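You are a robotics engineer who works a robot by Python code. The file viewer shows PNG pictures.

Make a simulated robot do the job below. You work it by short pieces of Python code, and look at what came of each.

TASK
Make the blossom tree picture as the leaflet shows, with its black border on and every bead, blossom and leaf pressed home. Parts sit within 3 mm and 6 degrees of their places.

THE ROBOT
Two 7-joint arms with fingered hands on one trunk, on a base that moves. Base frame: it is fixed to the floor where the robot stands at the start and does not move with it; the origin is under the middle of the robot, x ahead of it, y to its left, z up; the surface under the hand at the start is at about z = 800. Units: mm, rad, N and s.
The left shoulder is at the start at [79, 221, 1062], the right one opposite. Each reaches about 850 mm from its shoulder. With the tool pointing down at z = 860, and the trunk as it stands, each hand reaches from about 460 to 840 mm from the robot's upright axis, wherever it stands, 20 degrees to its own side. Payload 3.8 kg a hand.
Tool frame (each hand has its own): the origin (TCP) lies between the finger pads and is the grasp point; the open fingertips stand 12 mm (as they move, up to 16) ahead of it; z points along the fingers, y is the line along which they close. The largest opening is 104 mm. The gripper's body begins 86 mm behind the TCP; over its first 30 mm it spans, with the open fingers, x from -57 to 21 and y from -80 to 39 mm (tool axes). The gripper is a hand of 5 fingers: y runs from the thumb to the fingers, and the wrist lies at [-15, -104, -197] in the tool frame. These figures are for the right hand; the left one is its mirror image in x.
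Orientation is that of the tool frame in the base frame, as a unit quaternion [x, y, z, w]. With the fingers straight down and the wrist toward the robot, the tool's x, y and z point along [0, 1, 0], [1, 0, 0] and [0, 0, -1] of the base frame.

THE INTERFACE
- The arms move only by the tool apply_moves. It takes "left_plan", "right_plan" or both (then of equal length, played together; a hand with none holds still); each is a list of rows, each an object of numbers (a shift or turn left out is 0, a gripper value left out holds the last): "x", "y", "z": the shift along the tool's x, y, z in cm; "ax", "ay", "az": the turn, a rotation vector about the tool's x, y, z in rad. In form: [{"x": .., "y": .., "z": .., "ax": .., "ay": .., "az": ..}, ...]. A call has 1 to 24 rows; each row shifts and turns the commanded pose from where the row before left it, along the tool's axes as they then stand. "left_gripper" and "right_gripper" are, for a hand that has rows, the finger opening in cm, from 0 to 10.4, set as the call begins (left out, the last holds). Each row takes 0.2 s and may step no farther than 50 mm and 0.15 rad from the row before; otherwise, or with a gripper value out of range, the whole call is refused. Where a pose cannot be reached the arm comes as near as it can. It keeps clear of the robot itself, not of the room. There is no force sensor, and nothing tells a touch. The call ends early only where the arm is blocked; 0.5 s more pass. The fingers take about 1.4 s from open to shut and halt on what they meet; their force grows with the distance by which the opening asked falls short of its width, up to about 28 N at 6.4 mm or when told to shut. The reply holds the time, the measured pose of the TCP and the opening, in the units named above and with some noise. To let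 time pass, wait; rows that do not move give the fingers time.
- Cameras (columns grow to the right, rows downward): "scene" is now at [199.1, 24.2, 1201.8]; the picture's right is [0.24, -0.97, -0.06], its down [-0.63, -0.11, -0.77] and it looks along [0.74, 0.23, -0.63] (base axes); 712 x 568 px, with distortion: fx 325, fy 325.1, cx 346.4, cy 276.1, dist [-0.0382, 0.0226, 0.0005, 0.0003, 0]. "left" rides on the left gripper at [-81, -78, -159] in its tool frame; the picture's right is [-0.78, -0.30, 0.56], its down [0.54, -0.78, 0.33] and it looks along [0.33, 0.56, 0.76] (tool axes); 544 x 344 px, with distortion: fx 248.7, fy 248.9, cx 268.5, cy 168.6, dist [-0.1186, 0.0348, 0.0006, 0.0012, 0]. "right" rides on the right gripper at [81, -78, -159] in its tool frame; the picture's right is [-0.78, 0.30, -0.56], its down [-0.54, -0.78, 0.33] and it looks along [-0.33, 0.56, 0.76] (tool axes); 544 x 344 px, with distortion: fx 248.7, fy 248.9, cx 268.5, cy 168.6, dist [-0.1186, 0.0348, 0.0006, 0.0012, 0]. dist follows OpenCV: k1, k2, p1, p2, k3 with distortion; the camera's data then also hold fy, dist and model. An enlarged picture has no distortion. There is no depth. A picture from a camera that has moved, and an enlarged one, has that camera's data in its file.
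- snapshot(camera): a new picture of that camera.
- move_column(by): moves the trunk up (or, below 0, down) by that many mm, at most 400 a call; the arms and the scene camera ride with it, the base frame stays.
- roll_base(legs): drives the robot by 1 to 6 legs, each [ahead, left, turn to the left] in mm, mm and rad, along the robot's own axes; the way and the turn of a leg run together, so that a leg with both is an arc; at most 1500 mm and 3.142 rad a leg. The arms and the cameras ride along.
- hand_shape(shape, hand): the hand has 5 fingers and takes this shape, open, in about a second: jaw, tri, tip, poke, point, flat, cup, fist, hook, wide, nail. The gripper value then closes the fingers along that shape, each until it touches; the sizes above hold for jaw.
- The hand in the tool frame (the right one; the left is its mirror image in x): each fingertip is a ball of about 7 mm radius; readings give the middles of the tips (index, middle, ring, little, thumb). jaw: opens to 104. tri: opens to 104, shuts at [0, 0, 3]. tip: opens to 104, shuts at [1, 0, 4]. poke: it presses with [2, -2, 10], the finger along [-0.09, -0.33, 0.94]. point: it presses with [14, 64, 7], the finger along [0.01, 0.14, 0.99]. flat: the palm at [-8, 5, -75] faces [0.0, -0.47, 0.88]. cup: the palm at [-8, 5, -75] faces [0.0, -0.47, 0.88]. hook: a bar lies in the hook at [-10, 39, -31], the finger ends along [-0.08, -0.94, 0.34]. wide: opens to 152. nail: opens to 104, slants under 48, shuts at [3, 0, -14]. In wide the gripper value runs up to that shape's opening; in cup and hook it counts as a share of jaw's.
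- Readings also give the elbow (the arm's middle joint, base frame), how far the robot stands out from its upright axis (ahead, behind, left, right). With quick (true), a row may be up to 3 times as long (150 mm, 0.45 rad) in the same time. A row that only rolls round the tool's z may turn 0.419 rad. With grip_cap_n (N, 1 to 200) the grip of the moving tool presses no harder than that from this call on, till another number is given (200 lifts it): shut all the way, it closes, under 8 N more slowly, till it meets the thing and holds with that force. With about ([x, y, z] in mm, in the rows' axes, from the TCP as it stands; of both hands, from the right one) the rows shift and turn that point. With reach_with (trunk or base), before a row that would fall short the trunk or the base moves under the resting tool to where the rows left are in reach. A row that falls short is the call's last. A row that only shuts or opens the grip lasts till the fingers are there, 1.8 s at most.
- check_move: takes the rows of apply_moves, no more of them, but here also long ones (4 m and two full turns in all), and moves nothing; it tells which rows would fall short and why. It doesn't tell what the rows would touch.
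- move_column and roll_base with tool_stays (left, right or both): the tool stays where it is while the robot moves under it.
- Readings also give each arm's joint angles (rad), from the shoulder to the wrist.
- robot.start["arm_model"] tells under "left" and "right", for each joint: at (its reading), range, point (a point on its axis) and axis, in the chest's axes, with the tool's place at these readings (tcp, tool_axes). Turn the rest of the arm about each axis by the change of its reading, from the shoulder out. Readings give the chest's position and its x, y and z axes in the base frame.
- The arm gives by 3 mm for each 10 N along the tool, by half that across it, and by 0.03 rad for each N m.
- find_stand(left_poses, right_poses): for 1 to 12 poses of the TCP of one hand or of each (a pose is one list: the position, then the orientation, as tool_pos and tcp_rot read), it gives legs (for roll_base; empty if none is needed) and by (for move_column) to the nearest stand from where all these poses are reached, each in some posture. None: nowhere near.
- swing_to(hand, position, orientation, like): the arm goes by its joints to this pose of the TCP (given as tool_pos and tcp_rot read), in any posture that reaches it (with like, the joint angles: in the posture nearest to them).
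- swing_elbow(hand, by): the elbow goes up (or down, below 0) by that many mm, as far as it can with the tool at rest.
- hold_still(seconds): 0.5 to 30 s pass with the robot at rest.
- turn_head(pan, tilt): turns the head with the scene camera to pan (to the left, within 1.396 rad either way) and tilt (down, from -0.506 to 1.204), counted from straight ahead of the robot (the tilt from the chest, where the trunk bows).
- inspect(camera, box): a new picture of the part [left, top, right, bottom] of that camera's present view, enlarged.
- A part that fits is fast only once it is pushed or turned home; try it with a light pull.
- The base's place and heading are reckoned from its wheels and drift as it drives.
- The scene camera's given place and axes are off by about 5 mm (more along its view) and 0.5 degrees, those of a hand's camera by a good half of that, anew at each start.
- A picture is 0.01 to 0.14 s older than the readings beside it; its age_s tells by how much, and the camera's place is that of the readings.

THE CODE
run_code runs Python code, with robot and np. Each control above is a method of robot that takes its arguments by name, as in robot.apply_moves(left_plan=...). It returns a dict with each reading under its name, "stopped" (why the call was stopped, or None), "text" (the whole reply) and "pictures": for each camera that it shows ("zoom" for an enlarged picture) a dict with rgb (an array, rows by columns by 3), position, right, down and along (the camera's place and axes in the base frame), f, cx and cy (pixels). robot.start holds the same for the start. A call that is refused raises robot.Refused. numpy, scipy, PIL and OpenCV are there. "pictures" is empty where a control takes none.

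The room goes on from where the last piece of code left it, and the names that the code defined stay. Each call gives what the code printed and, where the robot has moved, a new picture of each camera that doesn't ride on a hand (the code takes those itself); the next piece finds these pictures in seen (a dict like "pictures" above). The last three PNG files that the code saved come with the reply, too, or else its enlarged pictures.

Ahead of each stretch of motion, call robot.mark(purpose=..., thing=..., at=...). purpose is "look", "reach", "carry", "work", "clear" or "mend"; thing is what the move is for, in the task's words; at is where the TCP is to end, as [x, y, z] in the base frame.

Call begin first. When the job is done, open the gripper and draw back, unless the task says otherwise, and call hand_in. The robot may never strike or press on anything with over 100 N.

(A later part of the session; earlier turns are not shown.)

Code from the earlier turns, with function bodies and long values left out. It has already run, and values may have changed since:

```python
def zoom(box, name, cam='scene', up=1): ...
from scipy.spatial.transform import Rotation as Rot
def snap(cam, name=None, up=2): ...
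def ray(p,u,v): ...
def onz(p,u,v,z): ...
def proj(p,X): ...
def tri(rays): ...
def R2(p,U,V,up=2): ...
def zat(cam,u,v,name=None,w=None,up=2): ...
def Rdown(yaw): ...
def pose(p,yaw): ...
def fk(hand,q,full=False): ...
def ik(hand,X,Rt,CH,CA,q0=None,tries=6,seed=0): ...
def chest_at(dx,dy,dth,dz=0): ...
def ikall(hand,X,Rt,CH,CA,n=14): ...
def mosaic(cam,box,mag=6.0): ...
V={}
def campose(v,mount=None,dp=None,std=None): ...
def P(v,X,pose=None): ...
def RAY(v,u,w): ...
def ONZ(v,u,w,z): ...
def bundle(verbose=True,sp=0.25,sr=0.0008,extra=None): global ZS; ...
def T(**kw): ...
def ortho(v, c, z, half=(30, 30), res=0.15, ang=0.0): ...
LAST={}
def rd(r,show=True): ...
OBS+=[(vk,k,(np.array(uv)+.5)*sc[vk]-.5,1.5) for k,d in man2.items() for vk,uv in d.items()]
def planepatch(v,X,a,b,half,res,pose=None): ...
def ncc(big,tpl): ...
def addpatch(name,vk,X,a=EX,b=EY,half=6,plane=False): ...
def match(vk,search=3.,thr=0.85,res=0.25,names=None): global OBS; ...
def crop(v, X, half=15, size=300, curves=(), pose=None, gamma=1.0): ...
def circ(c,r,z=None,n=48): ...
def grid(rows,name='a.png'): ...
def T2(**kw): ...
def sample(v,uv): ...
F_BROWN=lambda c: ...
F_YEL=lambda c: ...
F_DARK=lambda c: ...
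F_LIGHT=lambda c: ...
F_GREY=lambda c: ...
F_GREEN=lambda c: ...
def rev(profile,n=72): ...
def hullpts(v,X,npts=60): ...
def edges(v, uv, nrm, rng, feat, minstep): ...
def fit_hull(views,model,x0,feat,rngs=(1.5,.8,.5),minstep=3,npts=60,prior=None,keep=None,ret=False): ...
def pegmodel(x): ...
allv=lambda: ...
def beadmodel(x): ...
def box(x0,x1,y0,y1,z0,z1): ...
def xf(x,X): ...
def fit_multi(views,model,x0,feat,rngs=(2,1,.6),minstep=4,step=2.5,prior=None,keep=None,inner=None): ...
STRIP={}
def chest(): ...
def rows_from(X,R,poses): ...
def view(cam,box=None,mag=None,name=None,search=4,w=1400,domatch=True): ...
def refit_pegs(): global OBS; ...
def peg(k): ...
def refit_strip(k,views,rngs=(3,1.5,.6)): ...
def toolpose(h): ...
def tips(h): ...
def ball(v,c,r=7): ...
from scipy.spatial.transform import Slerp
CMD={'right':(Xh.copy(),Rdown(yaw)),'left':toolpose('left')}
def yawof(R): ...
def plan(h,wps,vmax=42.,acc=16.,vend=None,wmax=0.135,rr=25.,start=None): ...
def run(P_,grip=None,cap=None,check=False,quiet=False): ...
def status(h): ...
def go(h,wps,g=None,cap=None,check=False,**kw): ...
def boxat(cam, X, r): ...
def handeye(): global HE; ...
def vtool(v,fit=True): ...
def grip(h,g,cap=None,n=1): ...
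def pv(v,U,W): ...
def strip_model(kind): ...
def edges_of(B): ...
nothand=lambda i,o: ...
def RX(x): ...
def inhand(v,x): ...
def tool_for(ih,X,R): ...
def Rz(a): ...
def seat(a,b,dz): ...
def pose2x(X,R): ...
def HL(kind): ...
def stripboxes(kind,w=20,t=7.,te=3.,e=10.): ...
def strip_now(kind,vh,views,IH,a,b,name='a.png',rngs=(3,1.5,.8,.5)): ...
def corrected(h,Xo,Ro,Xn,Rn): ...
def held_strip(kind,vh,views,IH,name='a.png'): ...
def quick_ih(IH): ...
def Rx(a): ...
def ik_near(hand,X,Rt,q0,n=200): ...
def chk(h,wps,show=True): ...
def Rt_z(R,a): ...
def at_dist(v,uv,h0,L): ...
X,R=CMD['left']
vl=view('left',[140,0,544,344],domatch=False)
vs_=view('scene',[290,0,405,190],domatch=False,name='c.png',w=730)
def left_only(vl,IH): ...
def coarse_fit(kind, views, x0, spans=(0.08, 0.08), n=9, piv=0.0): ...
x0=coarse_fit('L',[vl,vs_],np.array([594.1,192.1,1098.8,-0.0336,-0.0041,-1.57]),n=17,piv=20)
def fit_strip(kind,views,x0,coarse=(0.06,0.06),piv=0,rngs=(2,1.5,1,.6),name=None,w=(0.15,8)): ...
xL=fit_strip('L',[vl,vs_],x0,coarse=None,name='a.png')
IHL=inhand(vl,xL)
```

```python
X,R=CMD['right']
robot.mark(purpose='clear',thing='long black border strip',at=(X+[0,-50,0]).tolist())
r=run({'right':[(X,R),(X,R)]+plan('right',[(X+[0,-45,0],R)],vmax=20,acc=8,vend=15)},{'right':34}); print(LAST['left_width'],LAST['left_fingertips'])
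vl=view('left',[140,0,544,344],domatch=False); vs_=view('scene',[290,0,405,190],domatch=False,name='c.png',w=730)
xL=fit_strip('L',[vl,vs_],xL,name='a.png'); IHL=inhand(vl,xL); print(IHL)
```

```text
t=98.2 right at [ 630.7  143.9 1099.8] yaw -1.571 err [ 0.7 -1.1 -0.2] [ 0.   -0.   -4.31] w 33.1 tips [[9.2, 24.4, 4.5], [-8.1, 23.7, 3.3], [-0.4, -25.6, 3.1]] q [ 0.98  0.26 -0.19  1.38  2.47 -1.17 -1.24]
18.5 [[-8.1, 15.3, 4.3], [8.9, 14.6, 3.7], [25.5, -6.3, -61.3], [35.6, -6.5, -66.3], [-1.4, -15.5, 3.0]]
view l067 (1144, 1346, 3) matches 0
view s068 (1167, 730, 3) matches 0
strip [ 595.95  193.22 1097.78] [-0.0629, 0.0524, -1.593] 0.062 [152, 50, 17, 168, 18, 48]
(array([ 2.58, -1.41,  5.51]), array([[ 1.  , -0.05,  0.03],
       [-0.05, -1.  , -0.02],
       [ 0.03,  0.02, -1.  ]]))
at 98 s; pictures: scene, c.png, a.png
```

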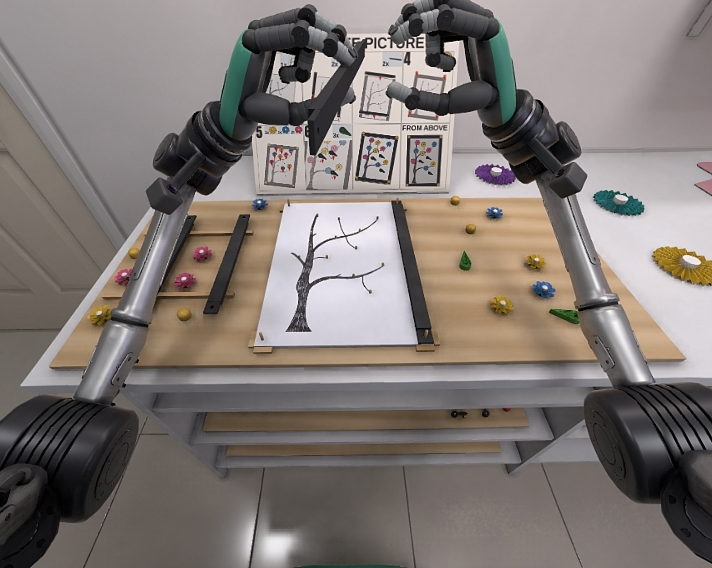

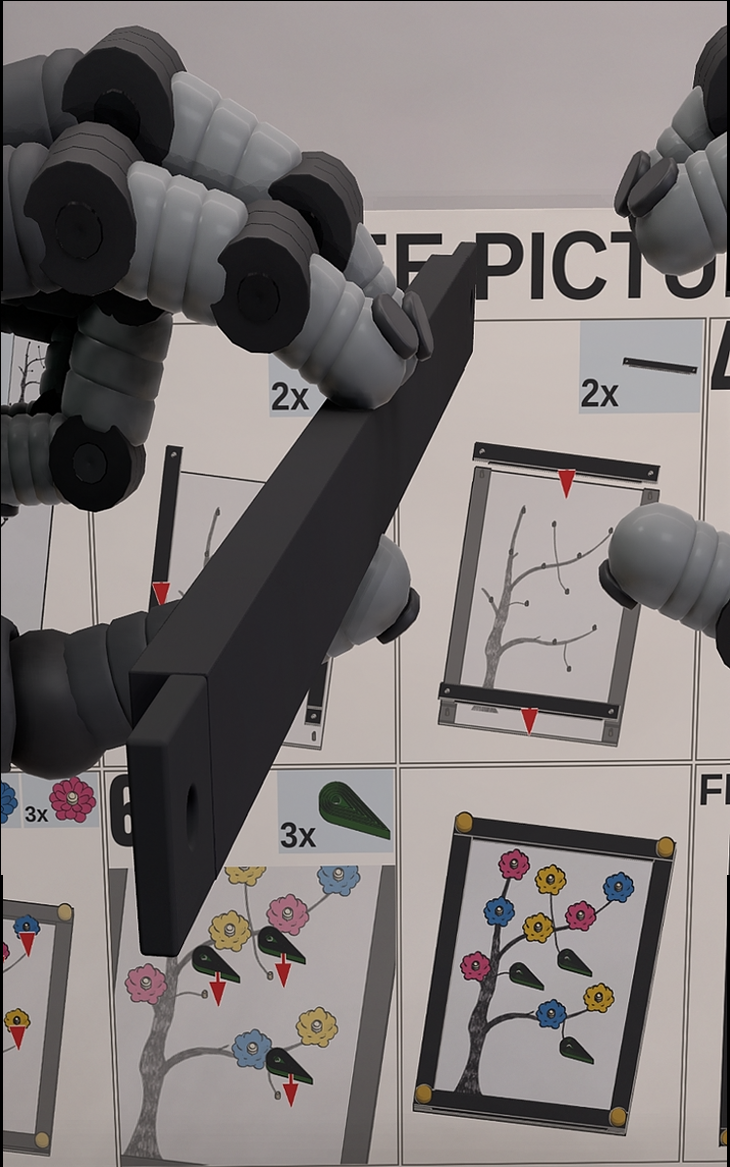

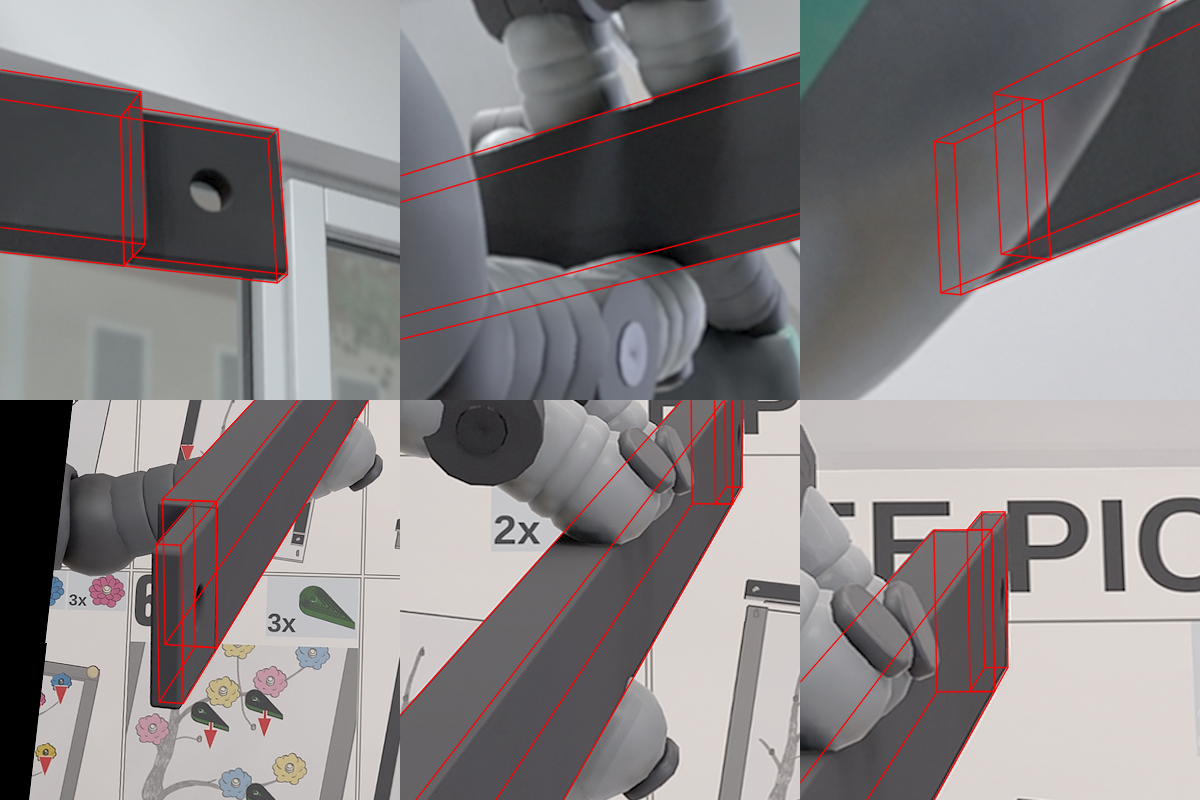

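```python
Xg,Rg=tool_for(IHL,*seat('BL','TL',27)); print(Xg)
robot.mark(purpose='carry',thing='second long black border strip',at=(Xg-[0,0,22]).tolist())
X,R=CMD['left']; sl=Slerp([0,1],Rot.from_matrix([R,Rg]))
pl_=plan('left',[(X+[15,60,-70],sl(0.62).as_matrix()),(Xg+[0,0,45],Rg),(Xg,Rg)],vmax=34,acc=10,vend=4,rr=[40,25],wmax=0.13)
pr_=plan('right',[([660,40,1040],Rz(-0.3)@Rx(0.6)@Rdown(np.pi/2)),([690,-30,950],Rdown(0.7))],vmax=34,acc=10,rr=40,wmax=0.13)
print(len(pl_),len(pr_))
r=run({'left':pl_,'right':pr_},check=True); print(LAST['left_elbow'],LAST['right_elbow'])
vl=view('left',[140,0,544,344],name='b.png'); vs_=view('scene',[220,170,420,360],name='c.png'); vr=view('right',[0,0,300,260]); bundle(3)
Xt,Rt=vtool(vl); x=fit_strip('L',[vl,vs_,vr],pose2x(Xt+Rt@IHL[0],Rt@IHL[1]),name=None); IHL=inhand(vl,x); print(IHL)
x=strip_now('L',vl,[vl,vs_,vr],IHL,'BL','TL',rngs=(1,.6))
```

```text
[631.08 312.28 850.05]
18 18
t=102.3 left at [629.8 312.7 851. ] yaw -1.551 err [-1.28  0.42  0.95] [-1.51 -1.17 -0.49] w 17.9 tips [[-7.9, 17.0, 4.3], [7.7, 14.5, 4.6], [-1.4, -15.5, 3.0]] q [ 1.39  0.58 -0.9   1.36  1.63 -1.51 -0.98]
t=102.3 right at [690.5 -29.9 950.2] yaw 0.699 err [0.5 0.1 0.2] [ 1.69  3.63 -1.01] w 33.1 tips [[9.2, 24.4, 4.5], [-8.1, 23.7, 3.3], [-0.4, -25.6, 3.1]] q [ 1.49  0.89 -0.83  1.55  1.39 -1.39 -0.09]
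[348.9, 546.9, 964.9] [360.1, -250.9, 1009.7]
view l069 (1144, 1346, 3) matches 16
view s070 (1151, 1209, 3) matches 26
view r071 (880, 1008, 3) matches 27
scene [ 2.82 -1.98  7.89  1.43  6.47 -1.78] +- [0.43 0.51 0.41 0.24 0.28 0.26]
left [ 1.32 -1.72  3.9   0.65 -2.04  1.11] +- [0.84 0.82 0.71 0.33 0.3  0.32]
right [ 3.84  0.88 -6.13 -1.   -3.54 -1.85] +- [0.38 0.35 0.36 0.2  0.16 0.18]
ZS 817.73 +- 0.22 cross [700.52 206.71 817.72] [0.37 0.28 0.22] {0: array([ 0.12,  2.1 , -0.09])}
   s062 (0.07, 24) [ 0.07 -0.14  0.14 -0.01 -0.03  0.04]
   s070 (0.07, 26) [-0.12 -0.1  -0.13  0.09 -0.08  0.12]
   s1 (0.12, 91) [ 0.18 -0.1   0.35 -0.11  0.11 -0.07]
strip [633.06 313.54 845.29] [0.0901, 0.001, 0.0317] 0.041 [152, 54, 19, 155, 52, 0, 27, 28]
(array([ 1.69, -0.94,  6.12]), array([[ 1.  , -0.07,  0.03],
       [-0.07, -1.  ,  0.01],
       [ 0.03, -0.02, -1.  ]]))
strip [633.06 313.54 845.28] [0.0901, 0.001, 0.0317] 0.041 [152, 53, 20, 155, 53, 0, 27, 29]
 hole-peg BL [-0.61 -2.84 27.71] TL [-0.93  2.01 27.4 ]
 actual-cmd [0.12 0.17 1.27] [ 0.28  0.15 -0.06]
at 102 s; pictures: scene, b.png, c.png, a.png
```

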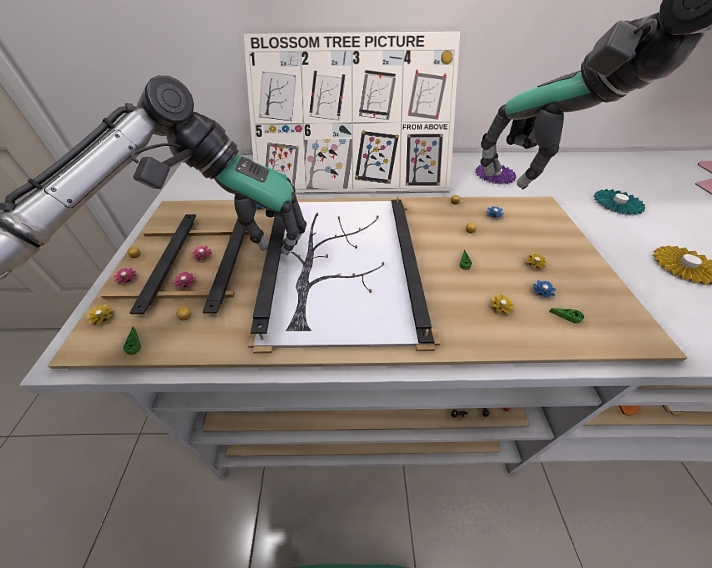

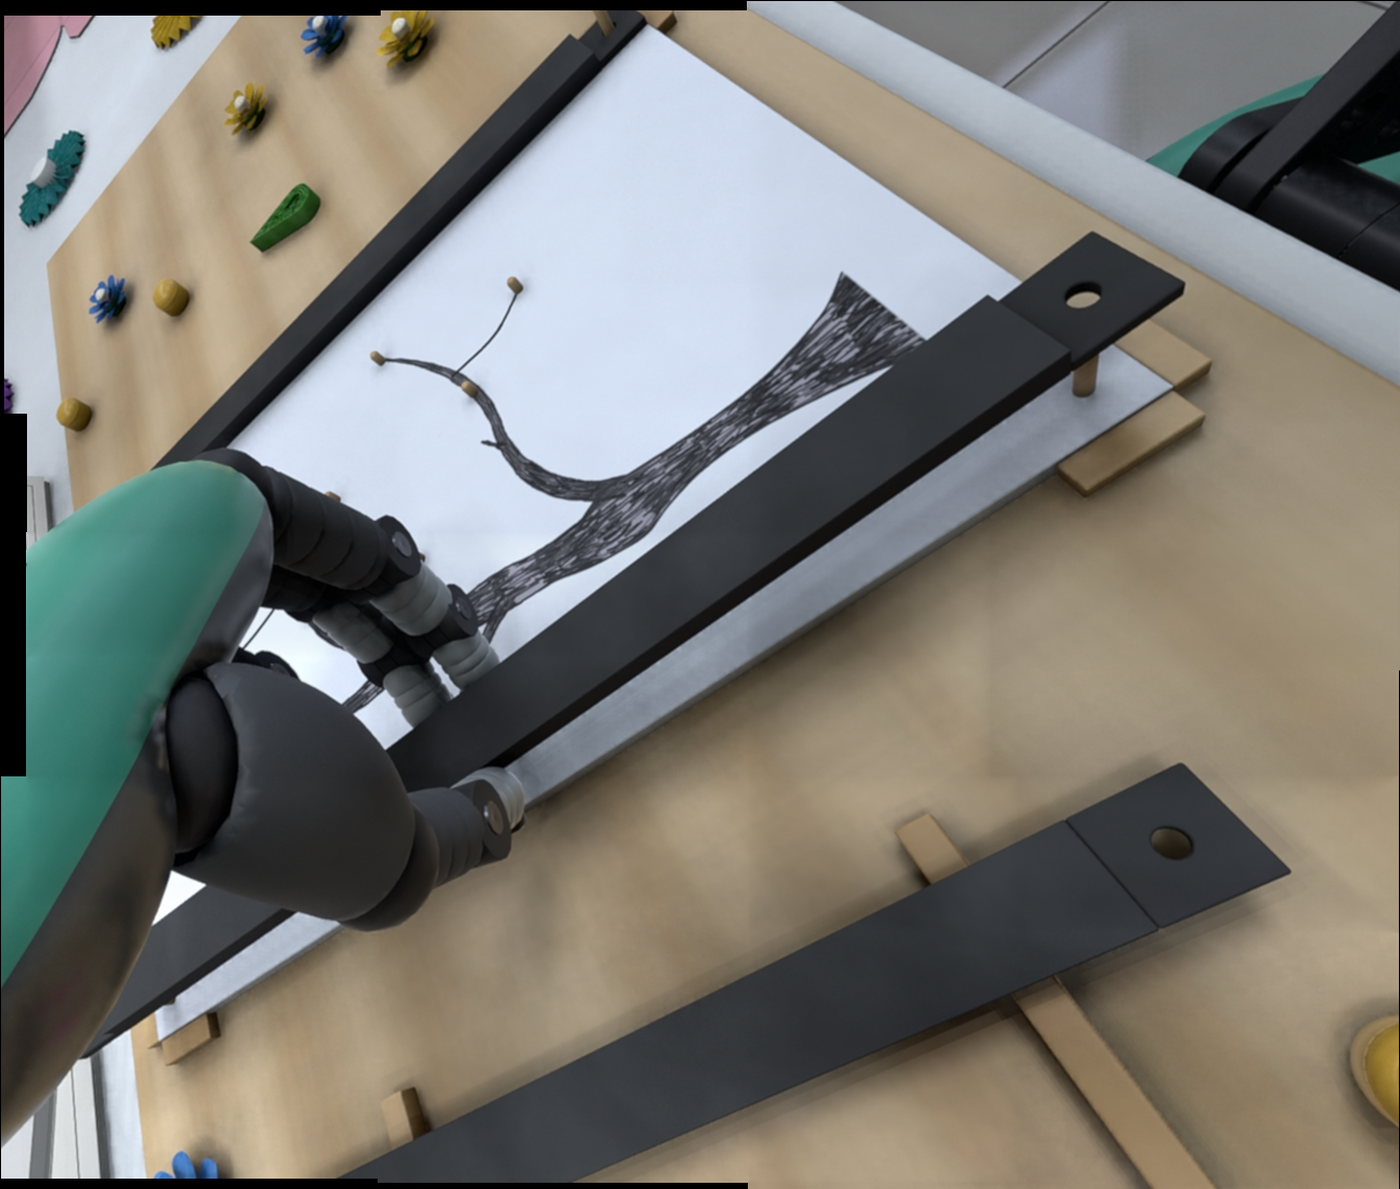

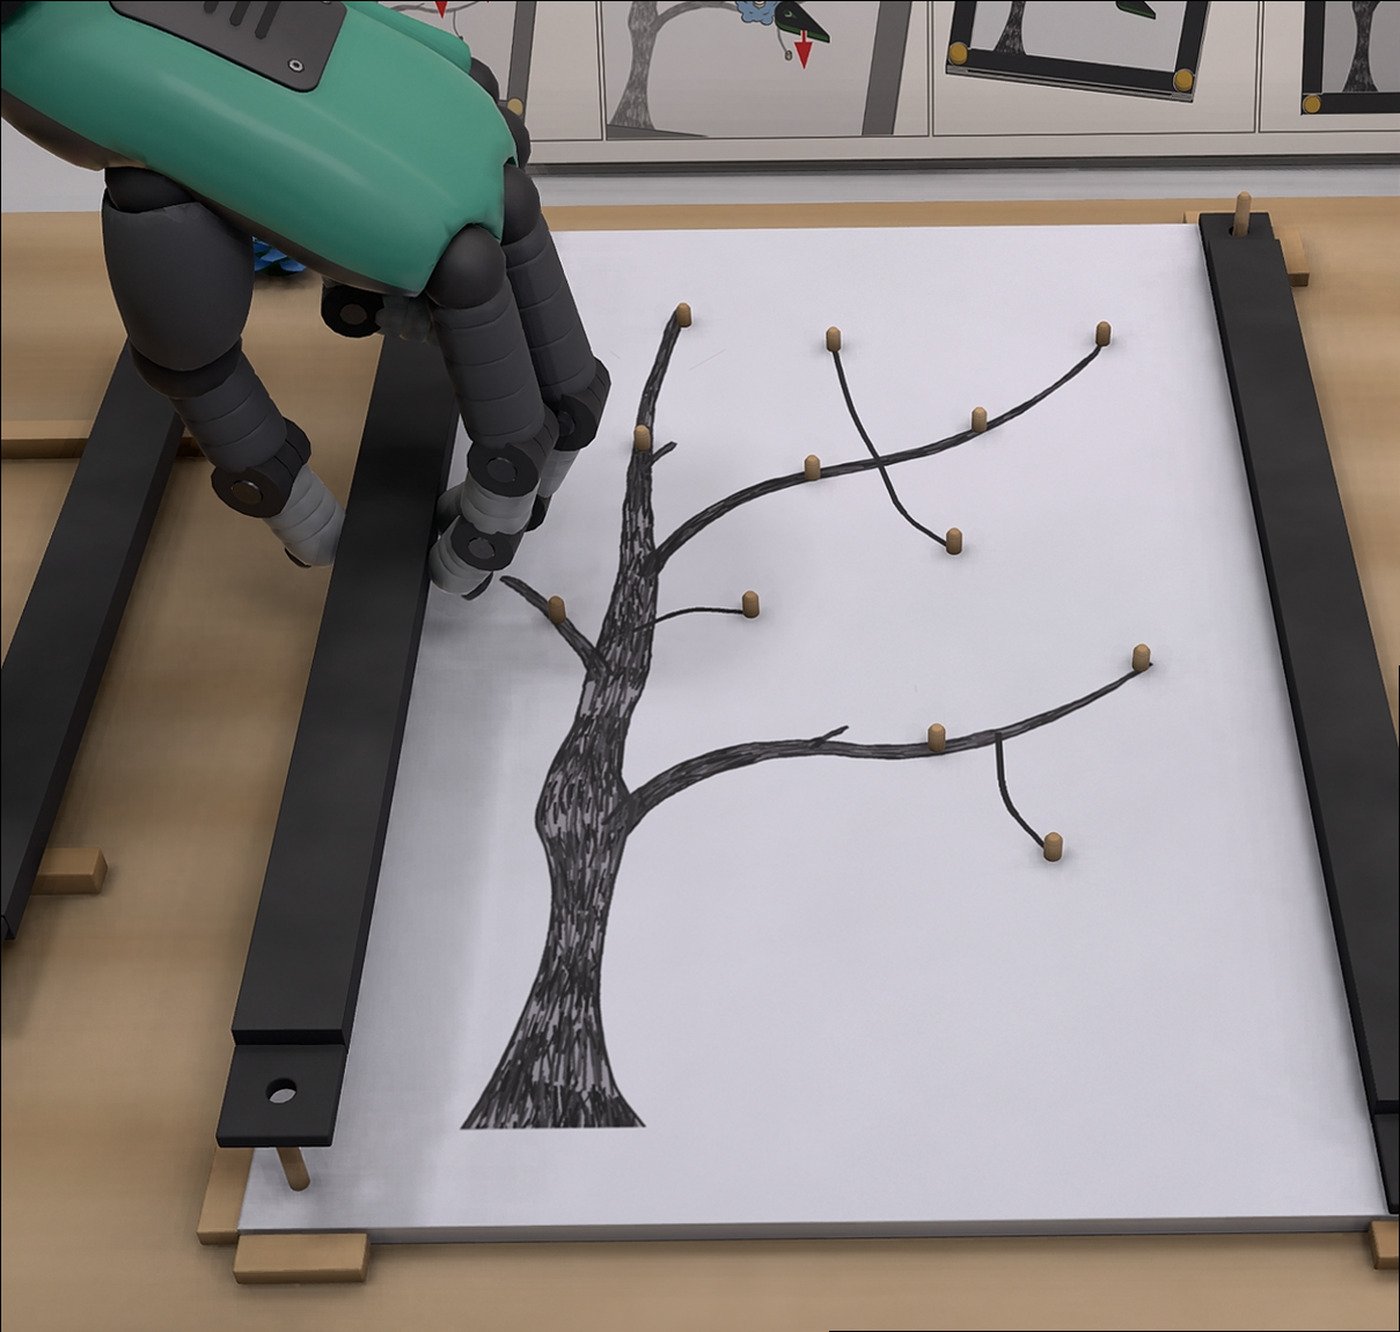

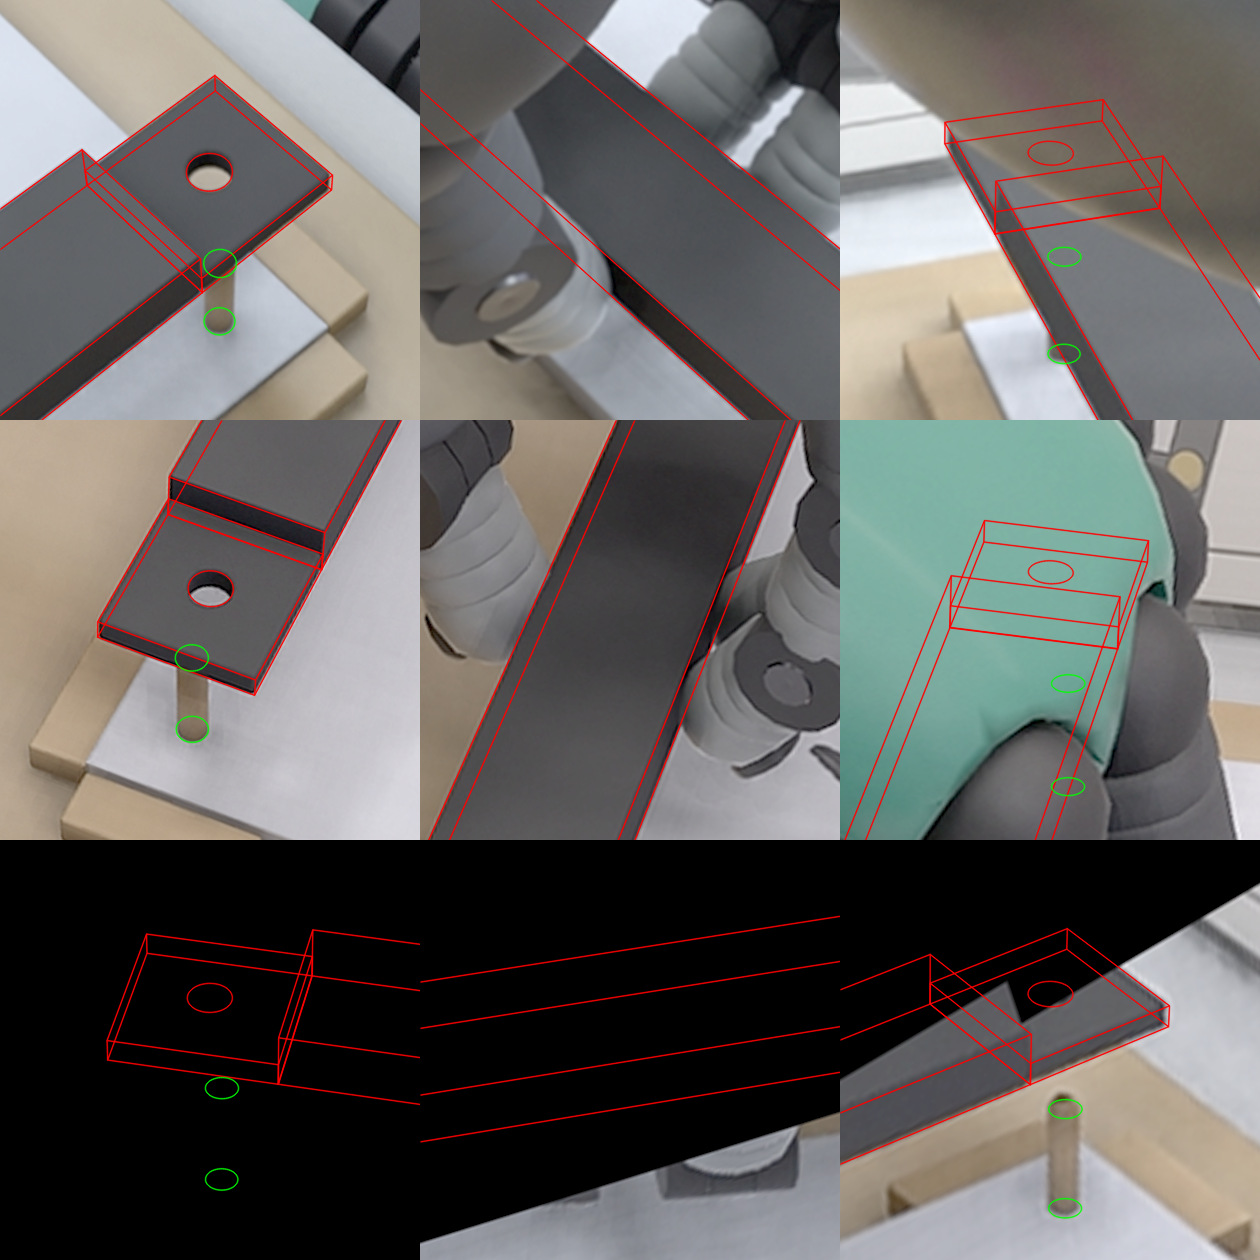

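```python
def tilt_seat(a,b,za,zb,roll=0.):
    Xs,Rs=seat(a,b,(za+zb)/2); L=np.linalg.norm(peg(b)-peg(a)); return Xs,Rs@Rot.from_euler('YX',[-(zb-za)/L,roll]).as_matrix()
def look_strip(h,kind,IH,a,b,sbox,name='a.png',extra=None):
    vh=view(h,[140,0,544,344] if h=='left' else [0,0,400,344]); vs=view('scene',sbox); views=[vh,vs]+([view(*extra)] if extra else []); bundle(False)
    Xt,Rt=vtool(vh); x=fit_strip(kind,views,pose2x(Xt+Rt@IH[0],Rt@IH[1]),coarse=(0.05,0.03)); I2=inhand(vh,x)
    x=strip_now(kind,vh,views,I2,a,b,name=name,rngs=(1,.6)); I2=inhand(vh,x); print(' in-hand',I2[0],'change',I2[0]-IH[0],Rot.from_matrix(I2[1]@IH[1].T).as_rotvec()*1e3)
    return x,I2
r=go('left',[corrected('left',x[:3],RX(x),*tilt_seat('BL','TL',17.6,20.5,0.015))],vmax=5,acc=4,vend=2,wmax=0.02)
x,IHL=look_strip('left','L',IHL,'BL','TL',[220,190,420,360])
```

```text
t=103.4 left at [632.2 313.4 841. ] yaw -1.561 err [ 0.42  0.6  -0.54] [ 2.49 -3.59  4.85] w 16.8 tips [[-7.9, 17.0, 4.3], [8.6, 14.1, 5.1], [0.2, -16.2, 2.9]] q [ 1.37  0.59 -0.91  1.35  1.64 -1.48 -1.02]
view l072 (1144, 1346, 3) matches 17
view s073 (1030, 1209, 3) matches 24
strip [634.85 313.65 836.41] [0.0856, -0.0151, 0.0284] 0.036 [165, 52, 19, 149, 52, 0]
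strip [634.85 313.65 836.41] [0.0856, -0.0151, 0.0289] 0.036 [165, 52, 19, 149, 51, 0]
 hole-peg BL [ 1.02 -2.14 16.32] TL [ 0.78  1.31 21.05]
 actual-cmd [0.83 0.52 1.53] [ 4.4  -1.9   2.57]
 in-hand [ 1.94 -0.27  6.75] change [0.24 0.67 0.64] [10.42  2.71 -8.1 ]
at 103 s; pictures: scene, a.png
```

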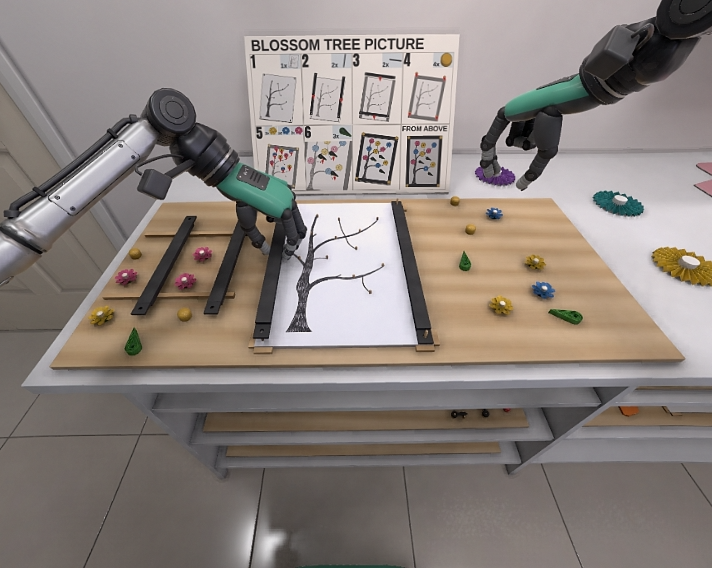

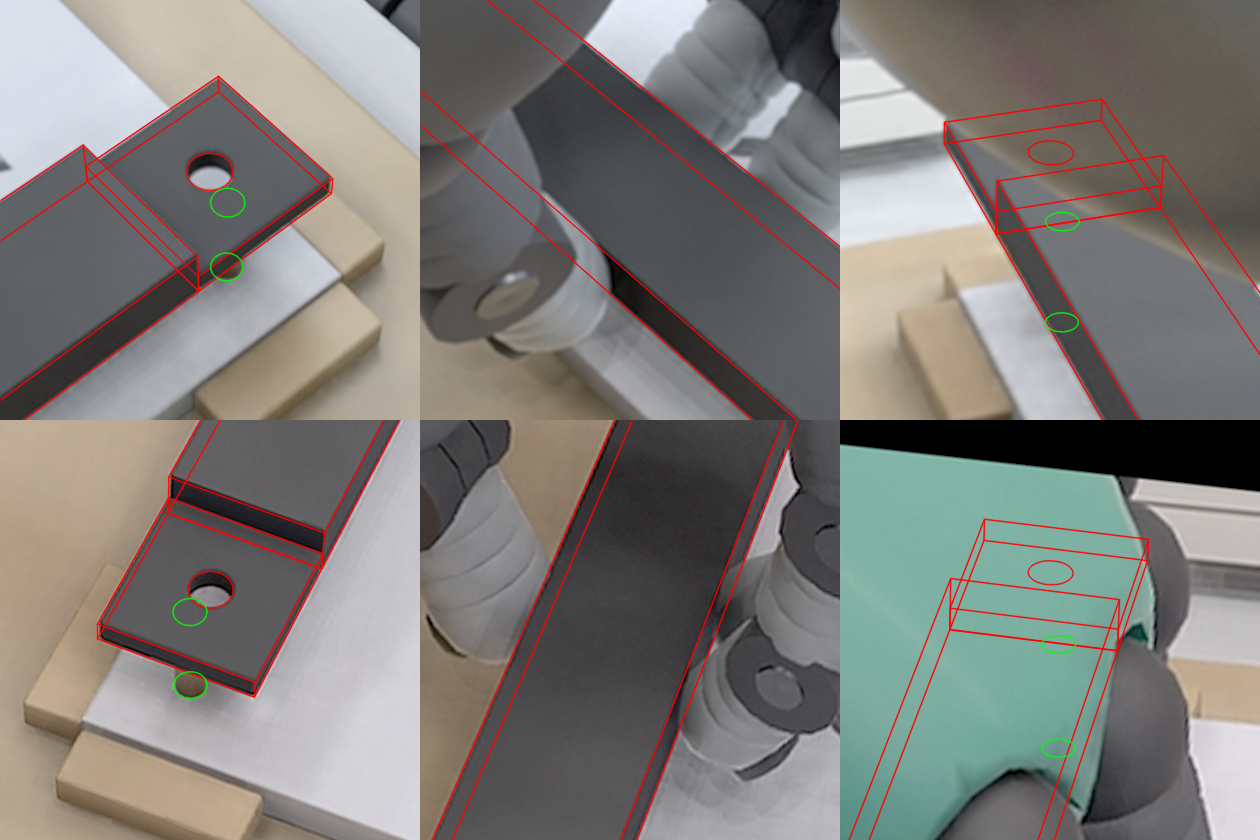

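```python
p1=corrected('left',x[:3],RX(x),*tilt_seat('BL','TL',16.6,20.5,0.02))
p2=corrected('left',x[:3],RX(x),*tilt_seat('BL','TL',14.5,19.5,0.02))
p3=corrected('left',x[:3],RX(x),*tilt_seat('BL','TL',12.5,18.5,0.02))
r=run({'left':[p1,p1,p2,p3]})
x,IHL=look_strip('left','L',IHL,'BL','TL',[220,190,420,360])
```

```text
t=104.7 left at [630.3 311.7 838.1] yaw -1.575 err [-0.55 -1.59 -0.25] [ 1.29 -0.84  1.85] w 16.8 tips [[-8.8, 16.1, 4.2], [9.3, 15.8, 3.8], [0.2, -16.2, 2.9]] q [ 1.36  0.59 -0.9   1.36  1.64 -1.48 -1.04]
view l074 (1144, 1346, 3) matches 18
view s075 (1030, 1209, 3) matches 24
strip [633.95 313.36 833.26] [0.0697, -0.0288, 0.0131] 0.037 [160, 53, 18, 147, 55, 3]
strip [633.96 313.36 833.26] [0.0697, -0.0288, 0.0125] 0.038 [160, 54, 18, 147, 55, 3]
 hole-peg BL [-0.09  0.05 11.01] TL [-0.03 -1.47 20.02]
 actual-cmd [ 0.96 -0.08  1.35] [ 1.66 -2.28  2.65]
 in-hand [ 1.83 -0.19  6.54] change [-0.11  0.08 -0.21] [-4.25  9.76  4.89]
at 105 s; pictures: scene, a.png
```

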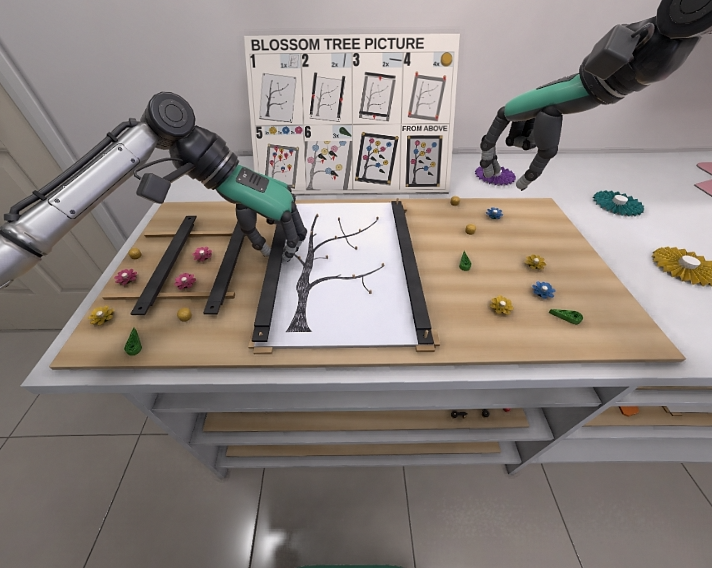

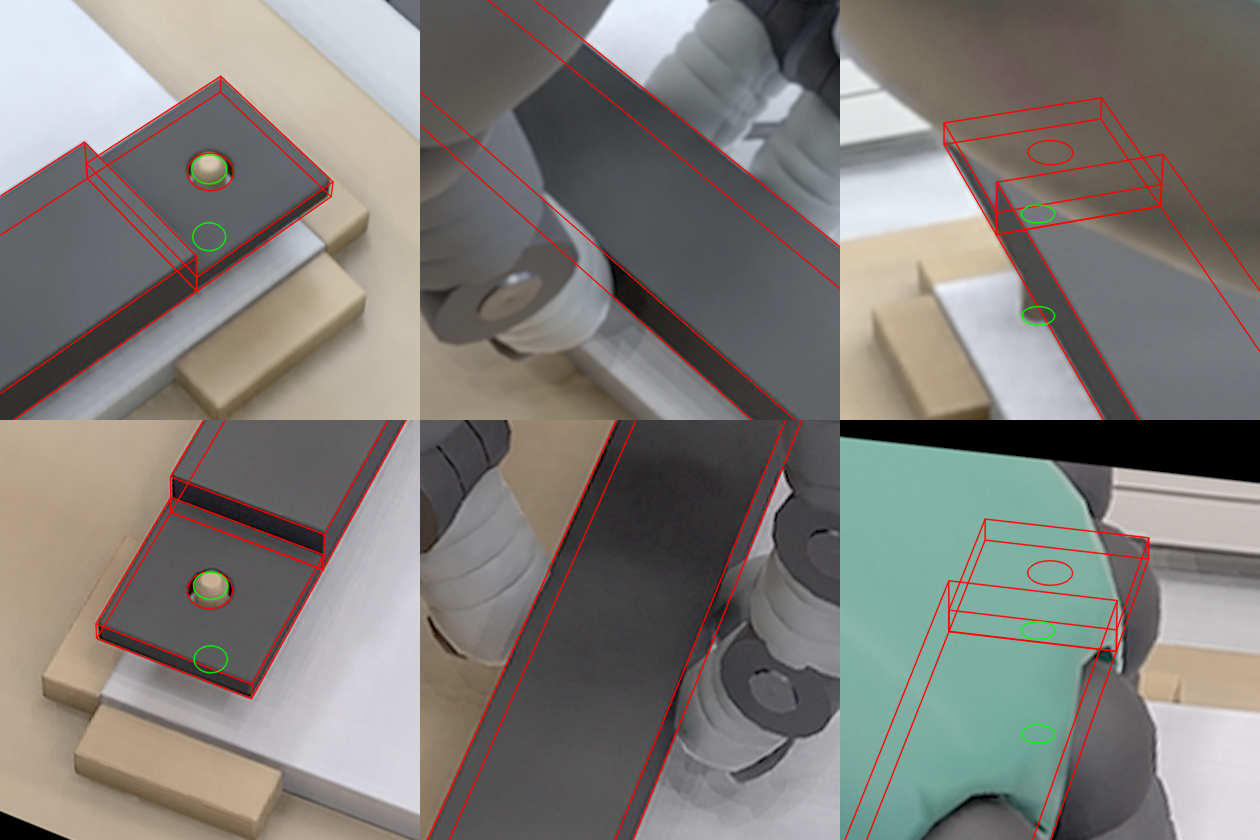

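```python
ps=[corrected('left',x[:3],RX(x),*tilt_seat('BL','TL',a,b,0.01)) for a,b in ((11,18.3),(10.5,16.5),(10,14),(9,11),(7.8,8.3),(7,7))]
r=run({'left':ps})
x,IHL=look_strip('left','L',IHL,'BL','TL',[220,190,420,360])
```

```text
t=106.4 left at [631.8 313.8 829. ] yaw -1.575 err [ 0.75 -0.22 -0.92] [ 3.94 -1.37 -3.18] w 16.9 tips [[-9.9, 17.3, 3.6], [8.3, 15.1, 4.0], [-0.9, -16.9, 3.2]] q [ 1.36  0.58 -0.91  1.32  1.65 -1.49 -1.06]
view l076 (1144, 1346, 3) matches 17
view s077 (1030, 1209, 3) matches 24
strip [634.49 314.5  824.98] [0.0736, -0.0141, 0.0122] 0.039 [164, 55, 18, 145, 56, 2]
strip [634.49 314.5  824.98] [0.0736, -0.0141, 0.0122] 0.04 [164, 55, 18, 145, 56, 2]
 hole-peg BL [0.51 0.58 5.02] TL [0.57 0.28 9.45]
 actual-cmd [1.46 0.18 1.79] [ 3.17 -2.01 -2.17]
 in-hand [ 1.84 -0.37  6.77] change [ 0.01 -0.19  0.23] [ 1.94 14.22 -3.6 ]
at 106 s; pictures: scene, a.png
```

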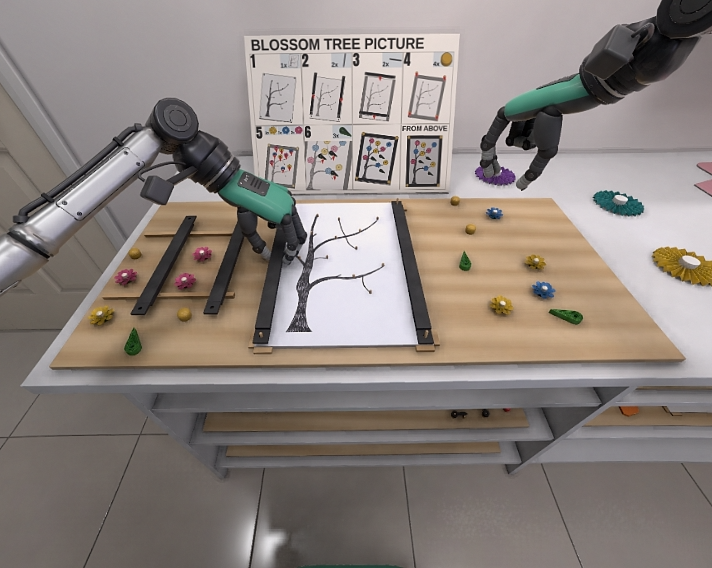

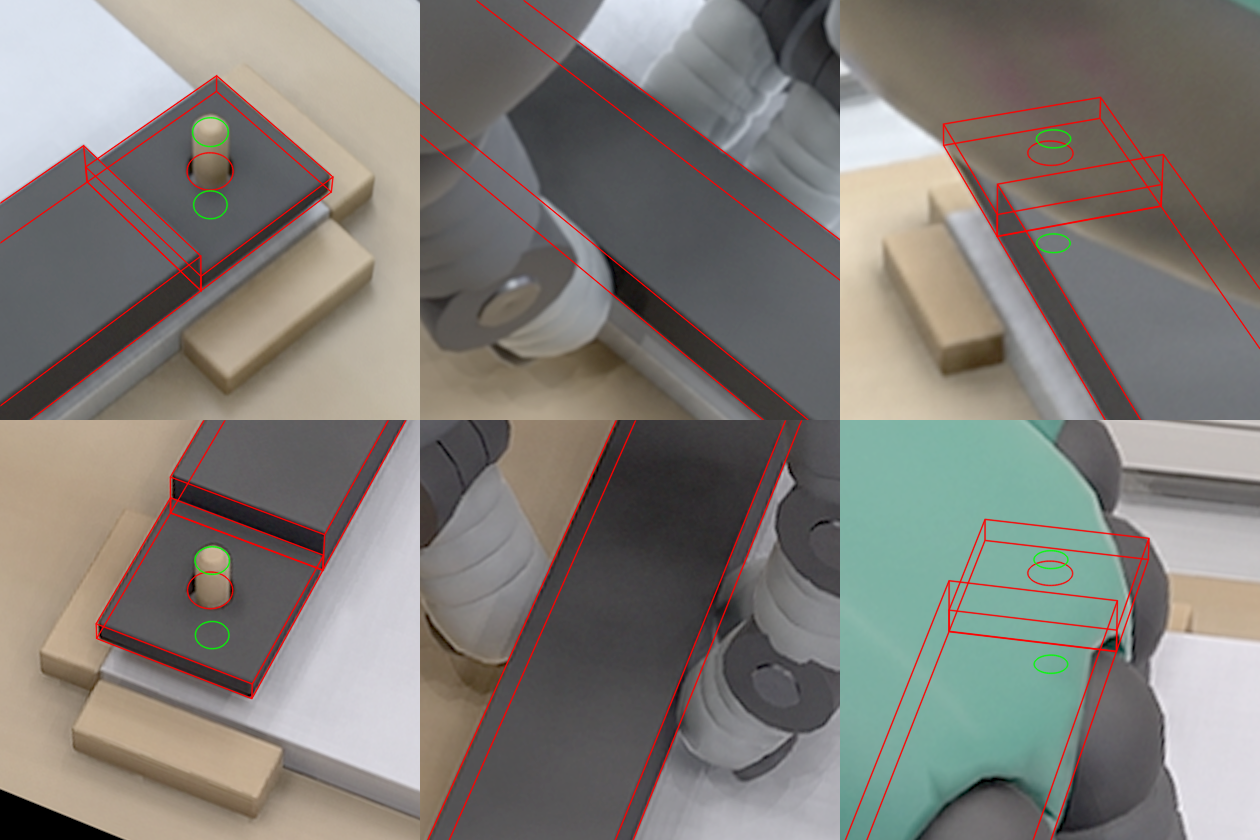

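```python
handeye()
for k in ('S1','S2'):
    STRIP[k][:3]+=[2,0,-1.3]; refit_strip(k,allv()+[V['l1'],V['r045'],V['s042']],rngs=(3,1.5,.6))
def bias(h):
    d=[vtool(v)[0]-v['tool'][h][0] for k,v in V.items() if v['cam']==h and 'tool' in v and v['stand']==1 and sum(o[0]==k for o in OBS)>8]; return np.mean(d,0),np.std(d,0),len(d)
print(bias('left'),bias('right'))
X,R=CMD['left']
robot.mark(purpose='clear',thing='second long black border strip',at=(X+[0,0,30]).tolist())
r=run({'left':[(X-[0,0,1.0],R)]*3},{'left':27})
s=STRIP['S1']; ztop=s[2]+s[7]; Xg=np.array([s[0],s[1],ztop-0.7])+Rz(s[3])@[0,-0.5,0]; Rg=Rdown(s[3]-np.pi/2); print(Xg)
robot.mark(purpose='reach',thing='short black border strip',at=Xg.tolist())
r=go('left',[(X+[0,0,28],R),(Xg+[0,0,32],Rg),(Xg,Rg)],vmax=25,acc=9,vend=3,rr=16,check=True)
vl=view('left',[140,0,544,344],name='a.png'); vs_=view('scene',[150,180,420,360],name='b.png'); bundle(False)
```

```text
hand-eye [  81.25  -78.5  -159.13] [1.   1.1  1.37] [1.59 1.55 1.19] 42
S1 [628.3  393.12 818.6 ] [0.0742, -0.0008, 0.0111] [19.9   7.93  3.15  9.89] 0.094 1699
S2 [620.06 495.67 819.46] [0.0754, 0.0004, 0.0001] [19.6   7.64  3.61  9.73] 0.14 1295
(array([0.7 , 0.81, 2.01]), array([0.41, 0.56, 0.86]), 4) (array([-0.45,  0.26, -0.61]), array([0.35, 0.69, 0.85]), 26)
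t=107.5 left at [630.4 314.1 829.7] yaw -1.575 err [-0.65  0.08  0.78] [ 3.94 -1.37 -3.18] w 25.9 tips [[-9.1, 20.4, 3.3], [7.6, 21.2, 4.1], [0.0, -20.7, 3.6]] q [ 1.36  0.58 -0.91  1.32  1.65 -1.49 -1.06]
[628.34 392.62 825.83]
t=109.7 left at [630.  392.4 825.9] yaw -1.499 err [ 1.66 -0.22  0.07] [-6.15  3.78 -2.2 ] w 26.5 tips [[-9.1, 20.4, 3.3], [8.7, 20.3, 4.2], [0.0, -20.7, 3.6]] q [ 1.33  0.71 -0.87  1.29  1.7  -1.52 -1.12]
view l078 (1144, 1346, 3) matches 23
view s079 (1099, 1638, 3) matches 25
at 110 s; pictures: scene, a.png, b.png
```

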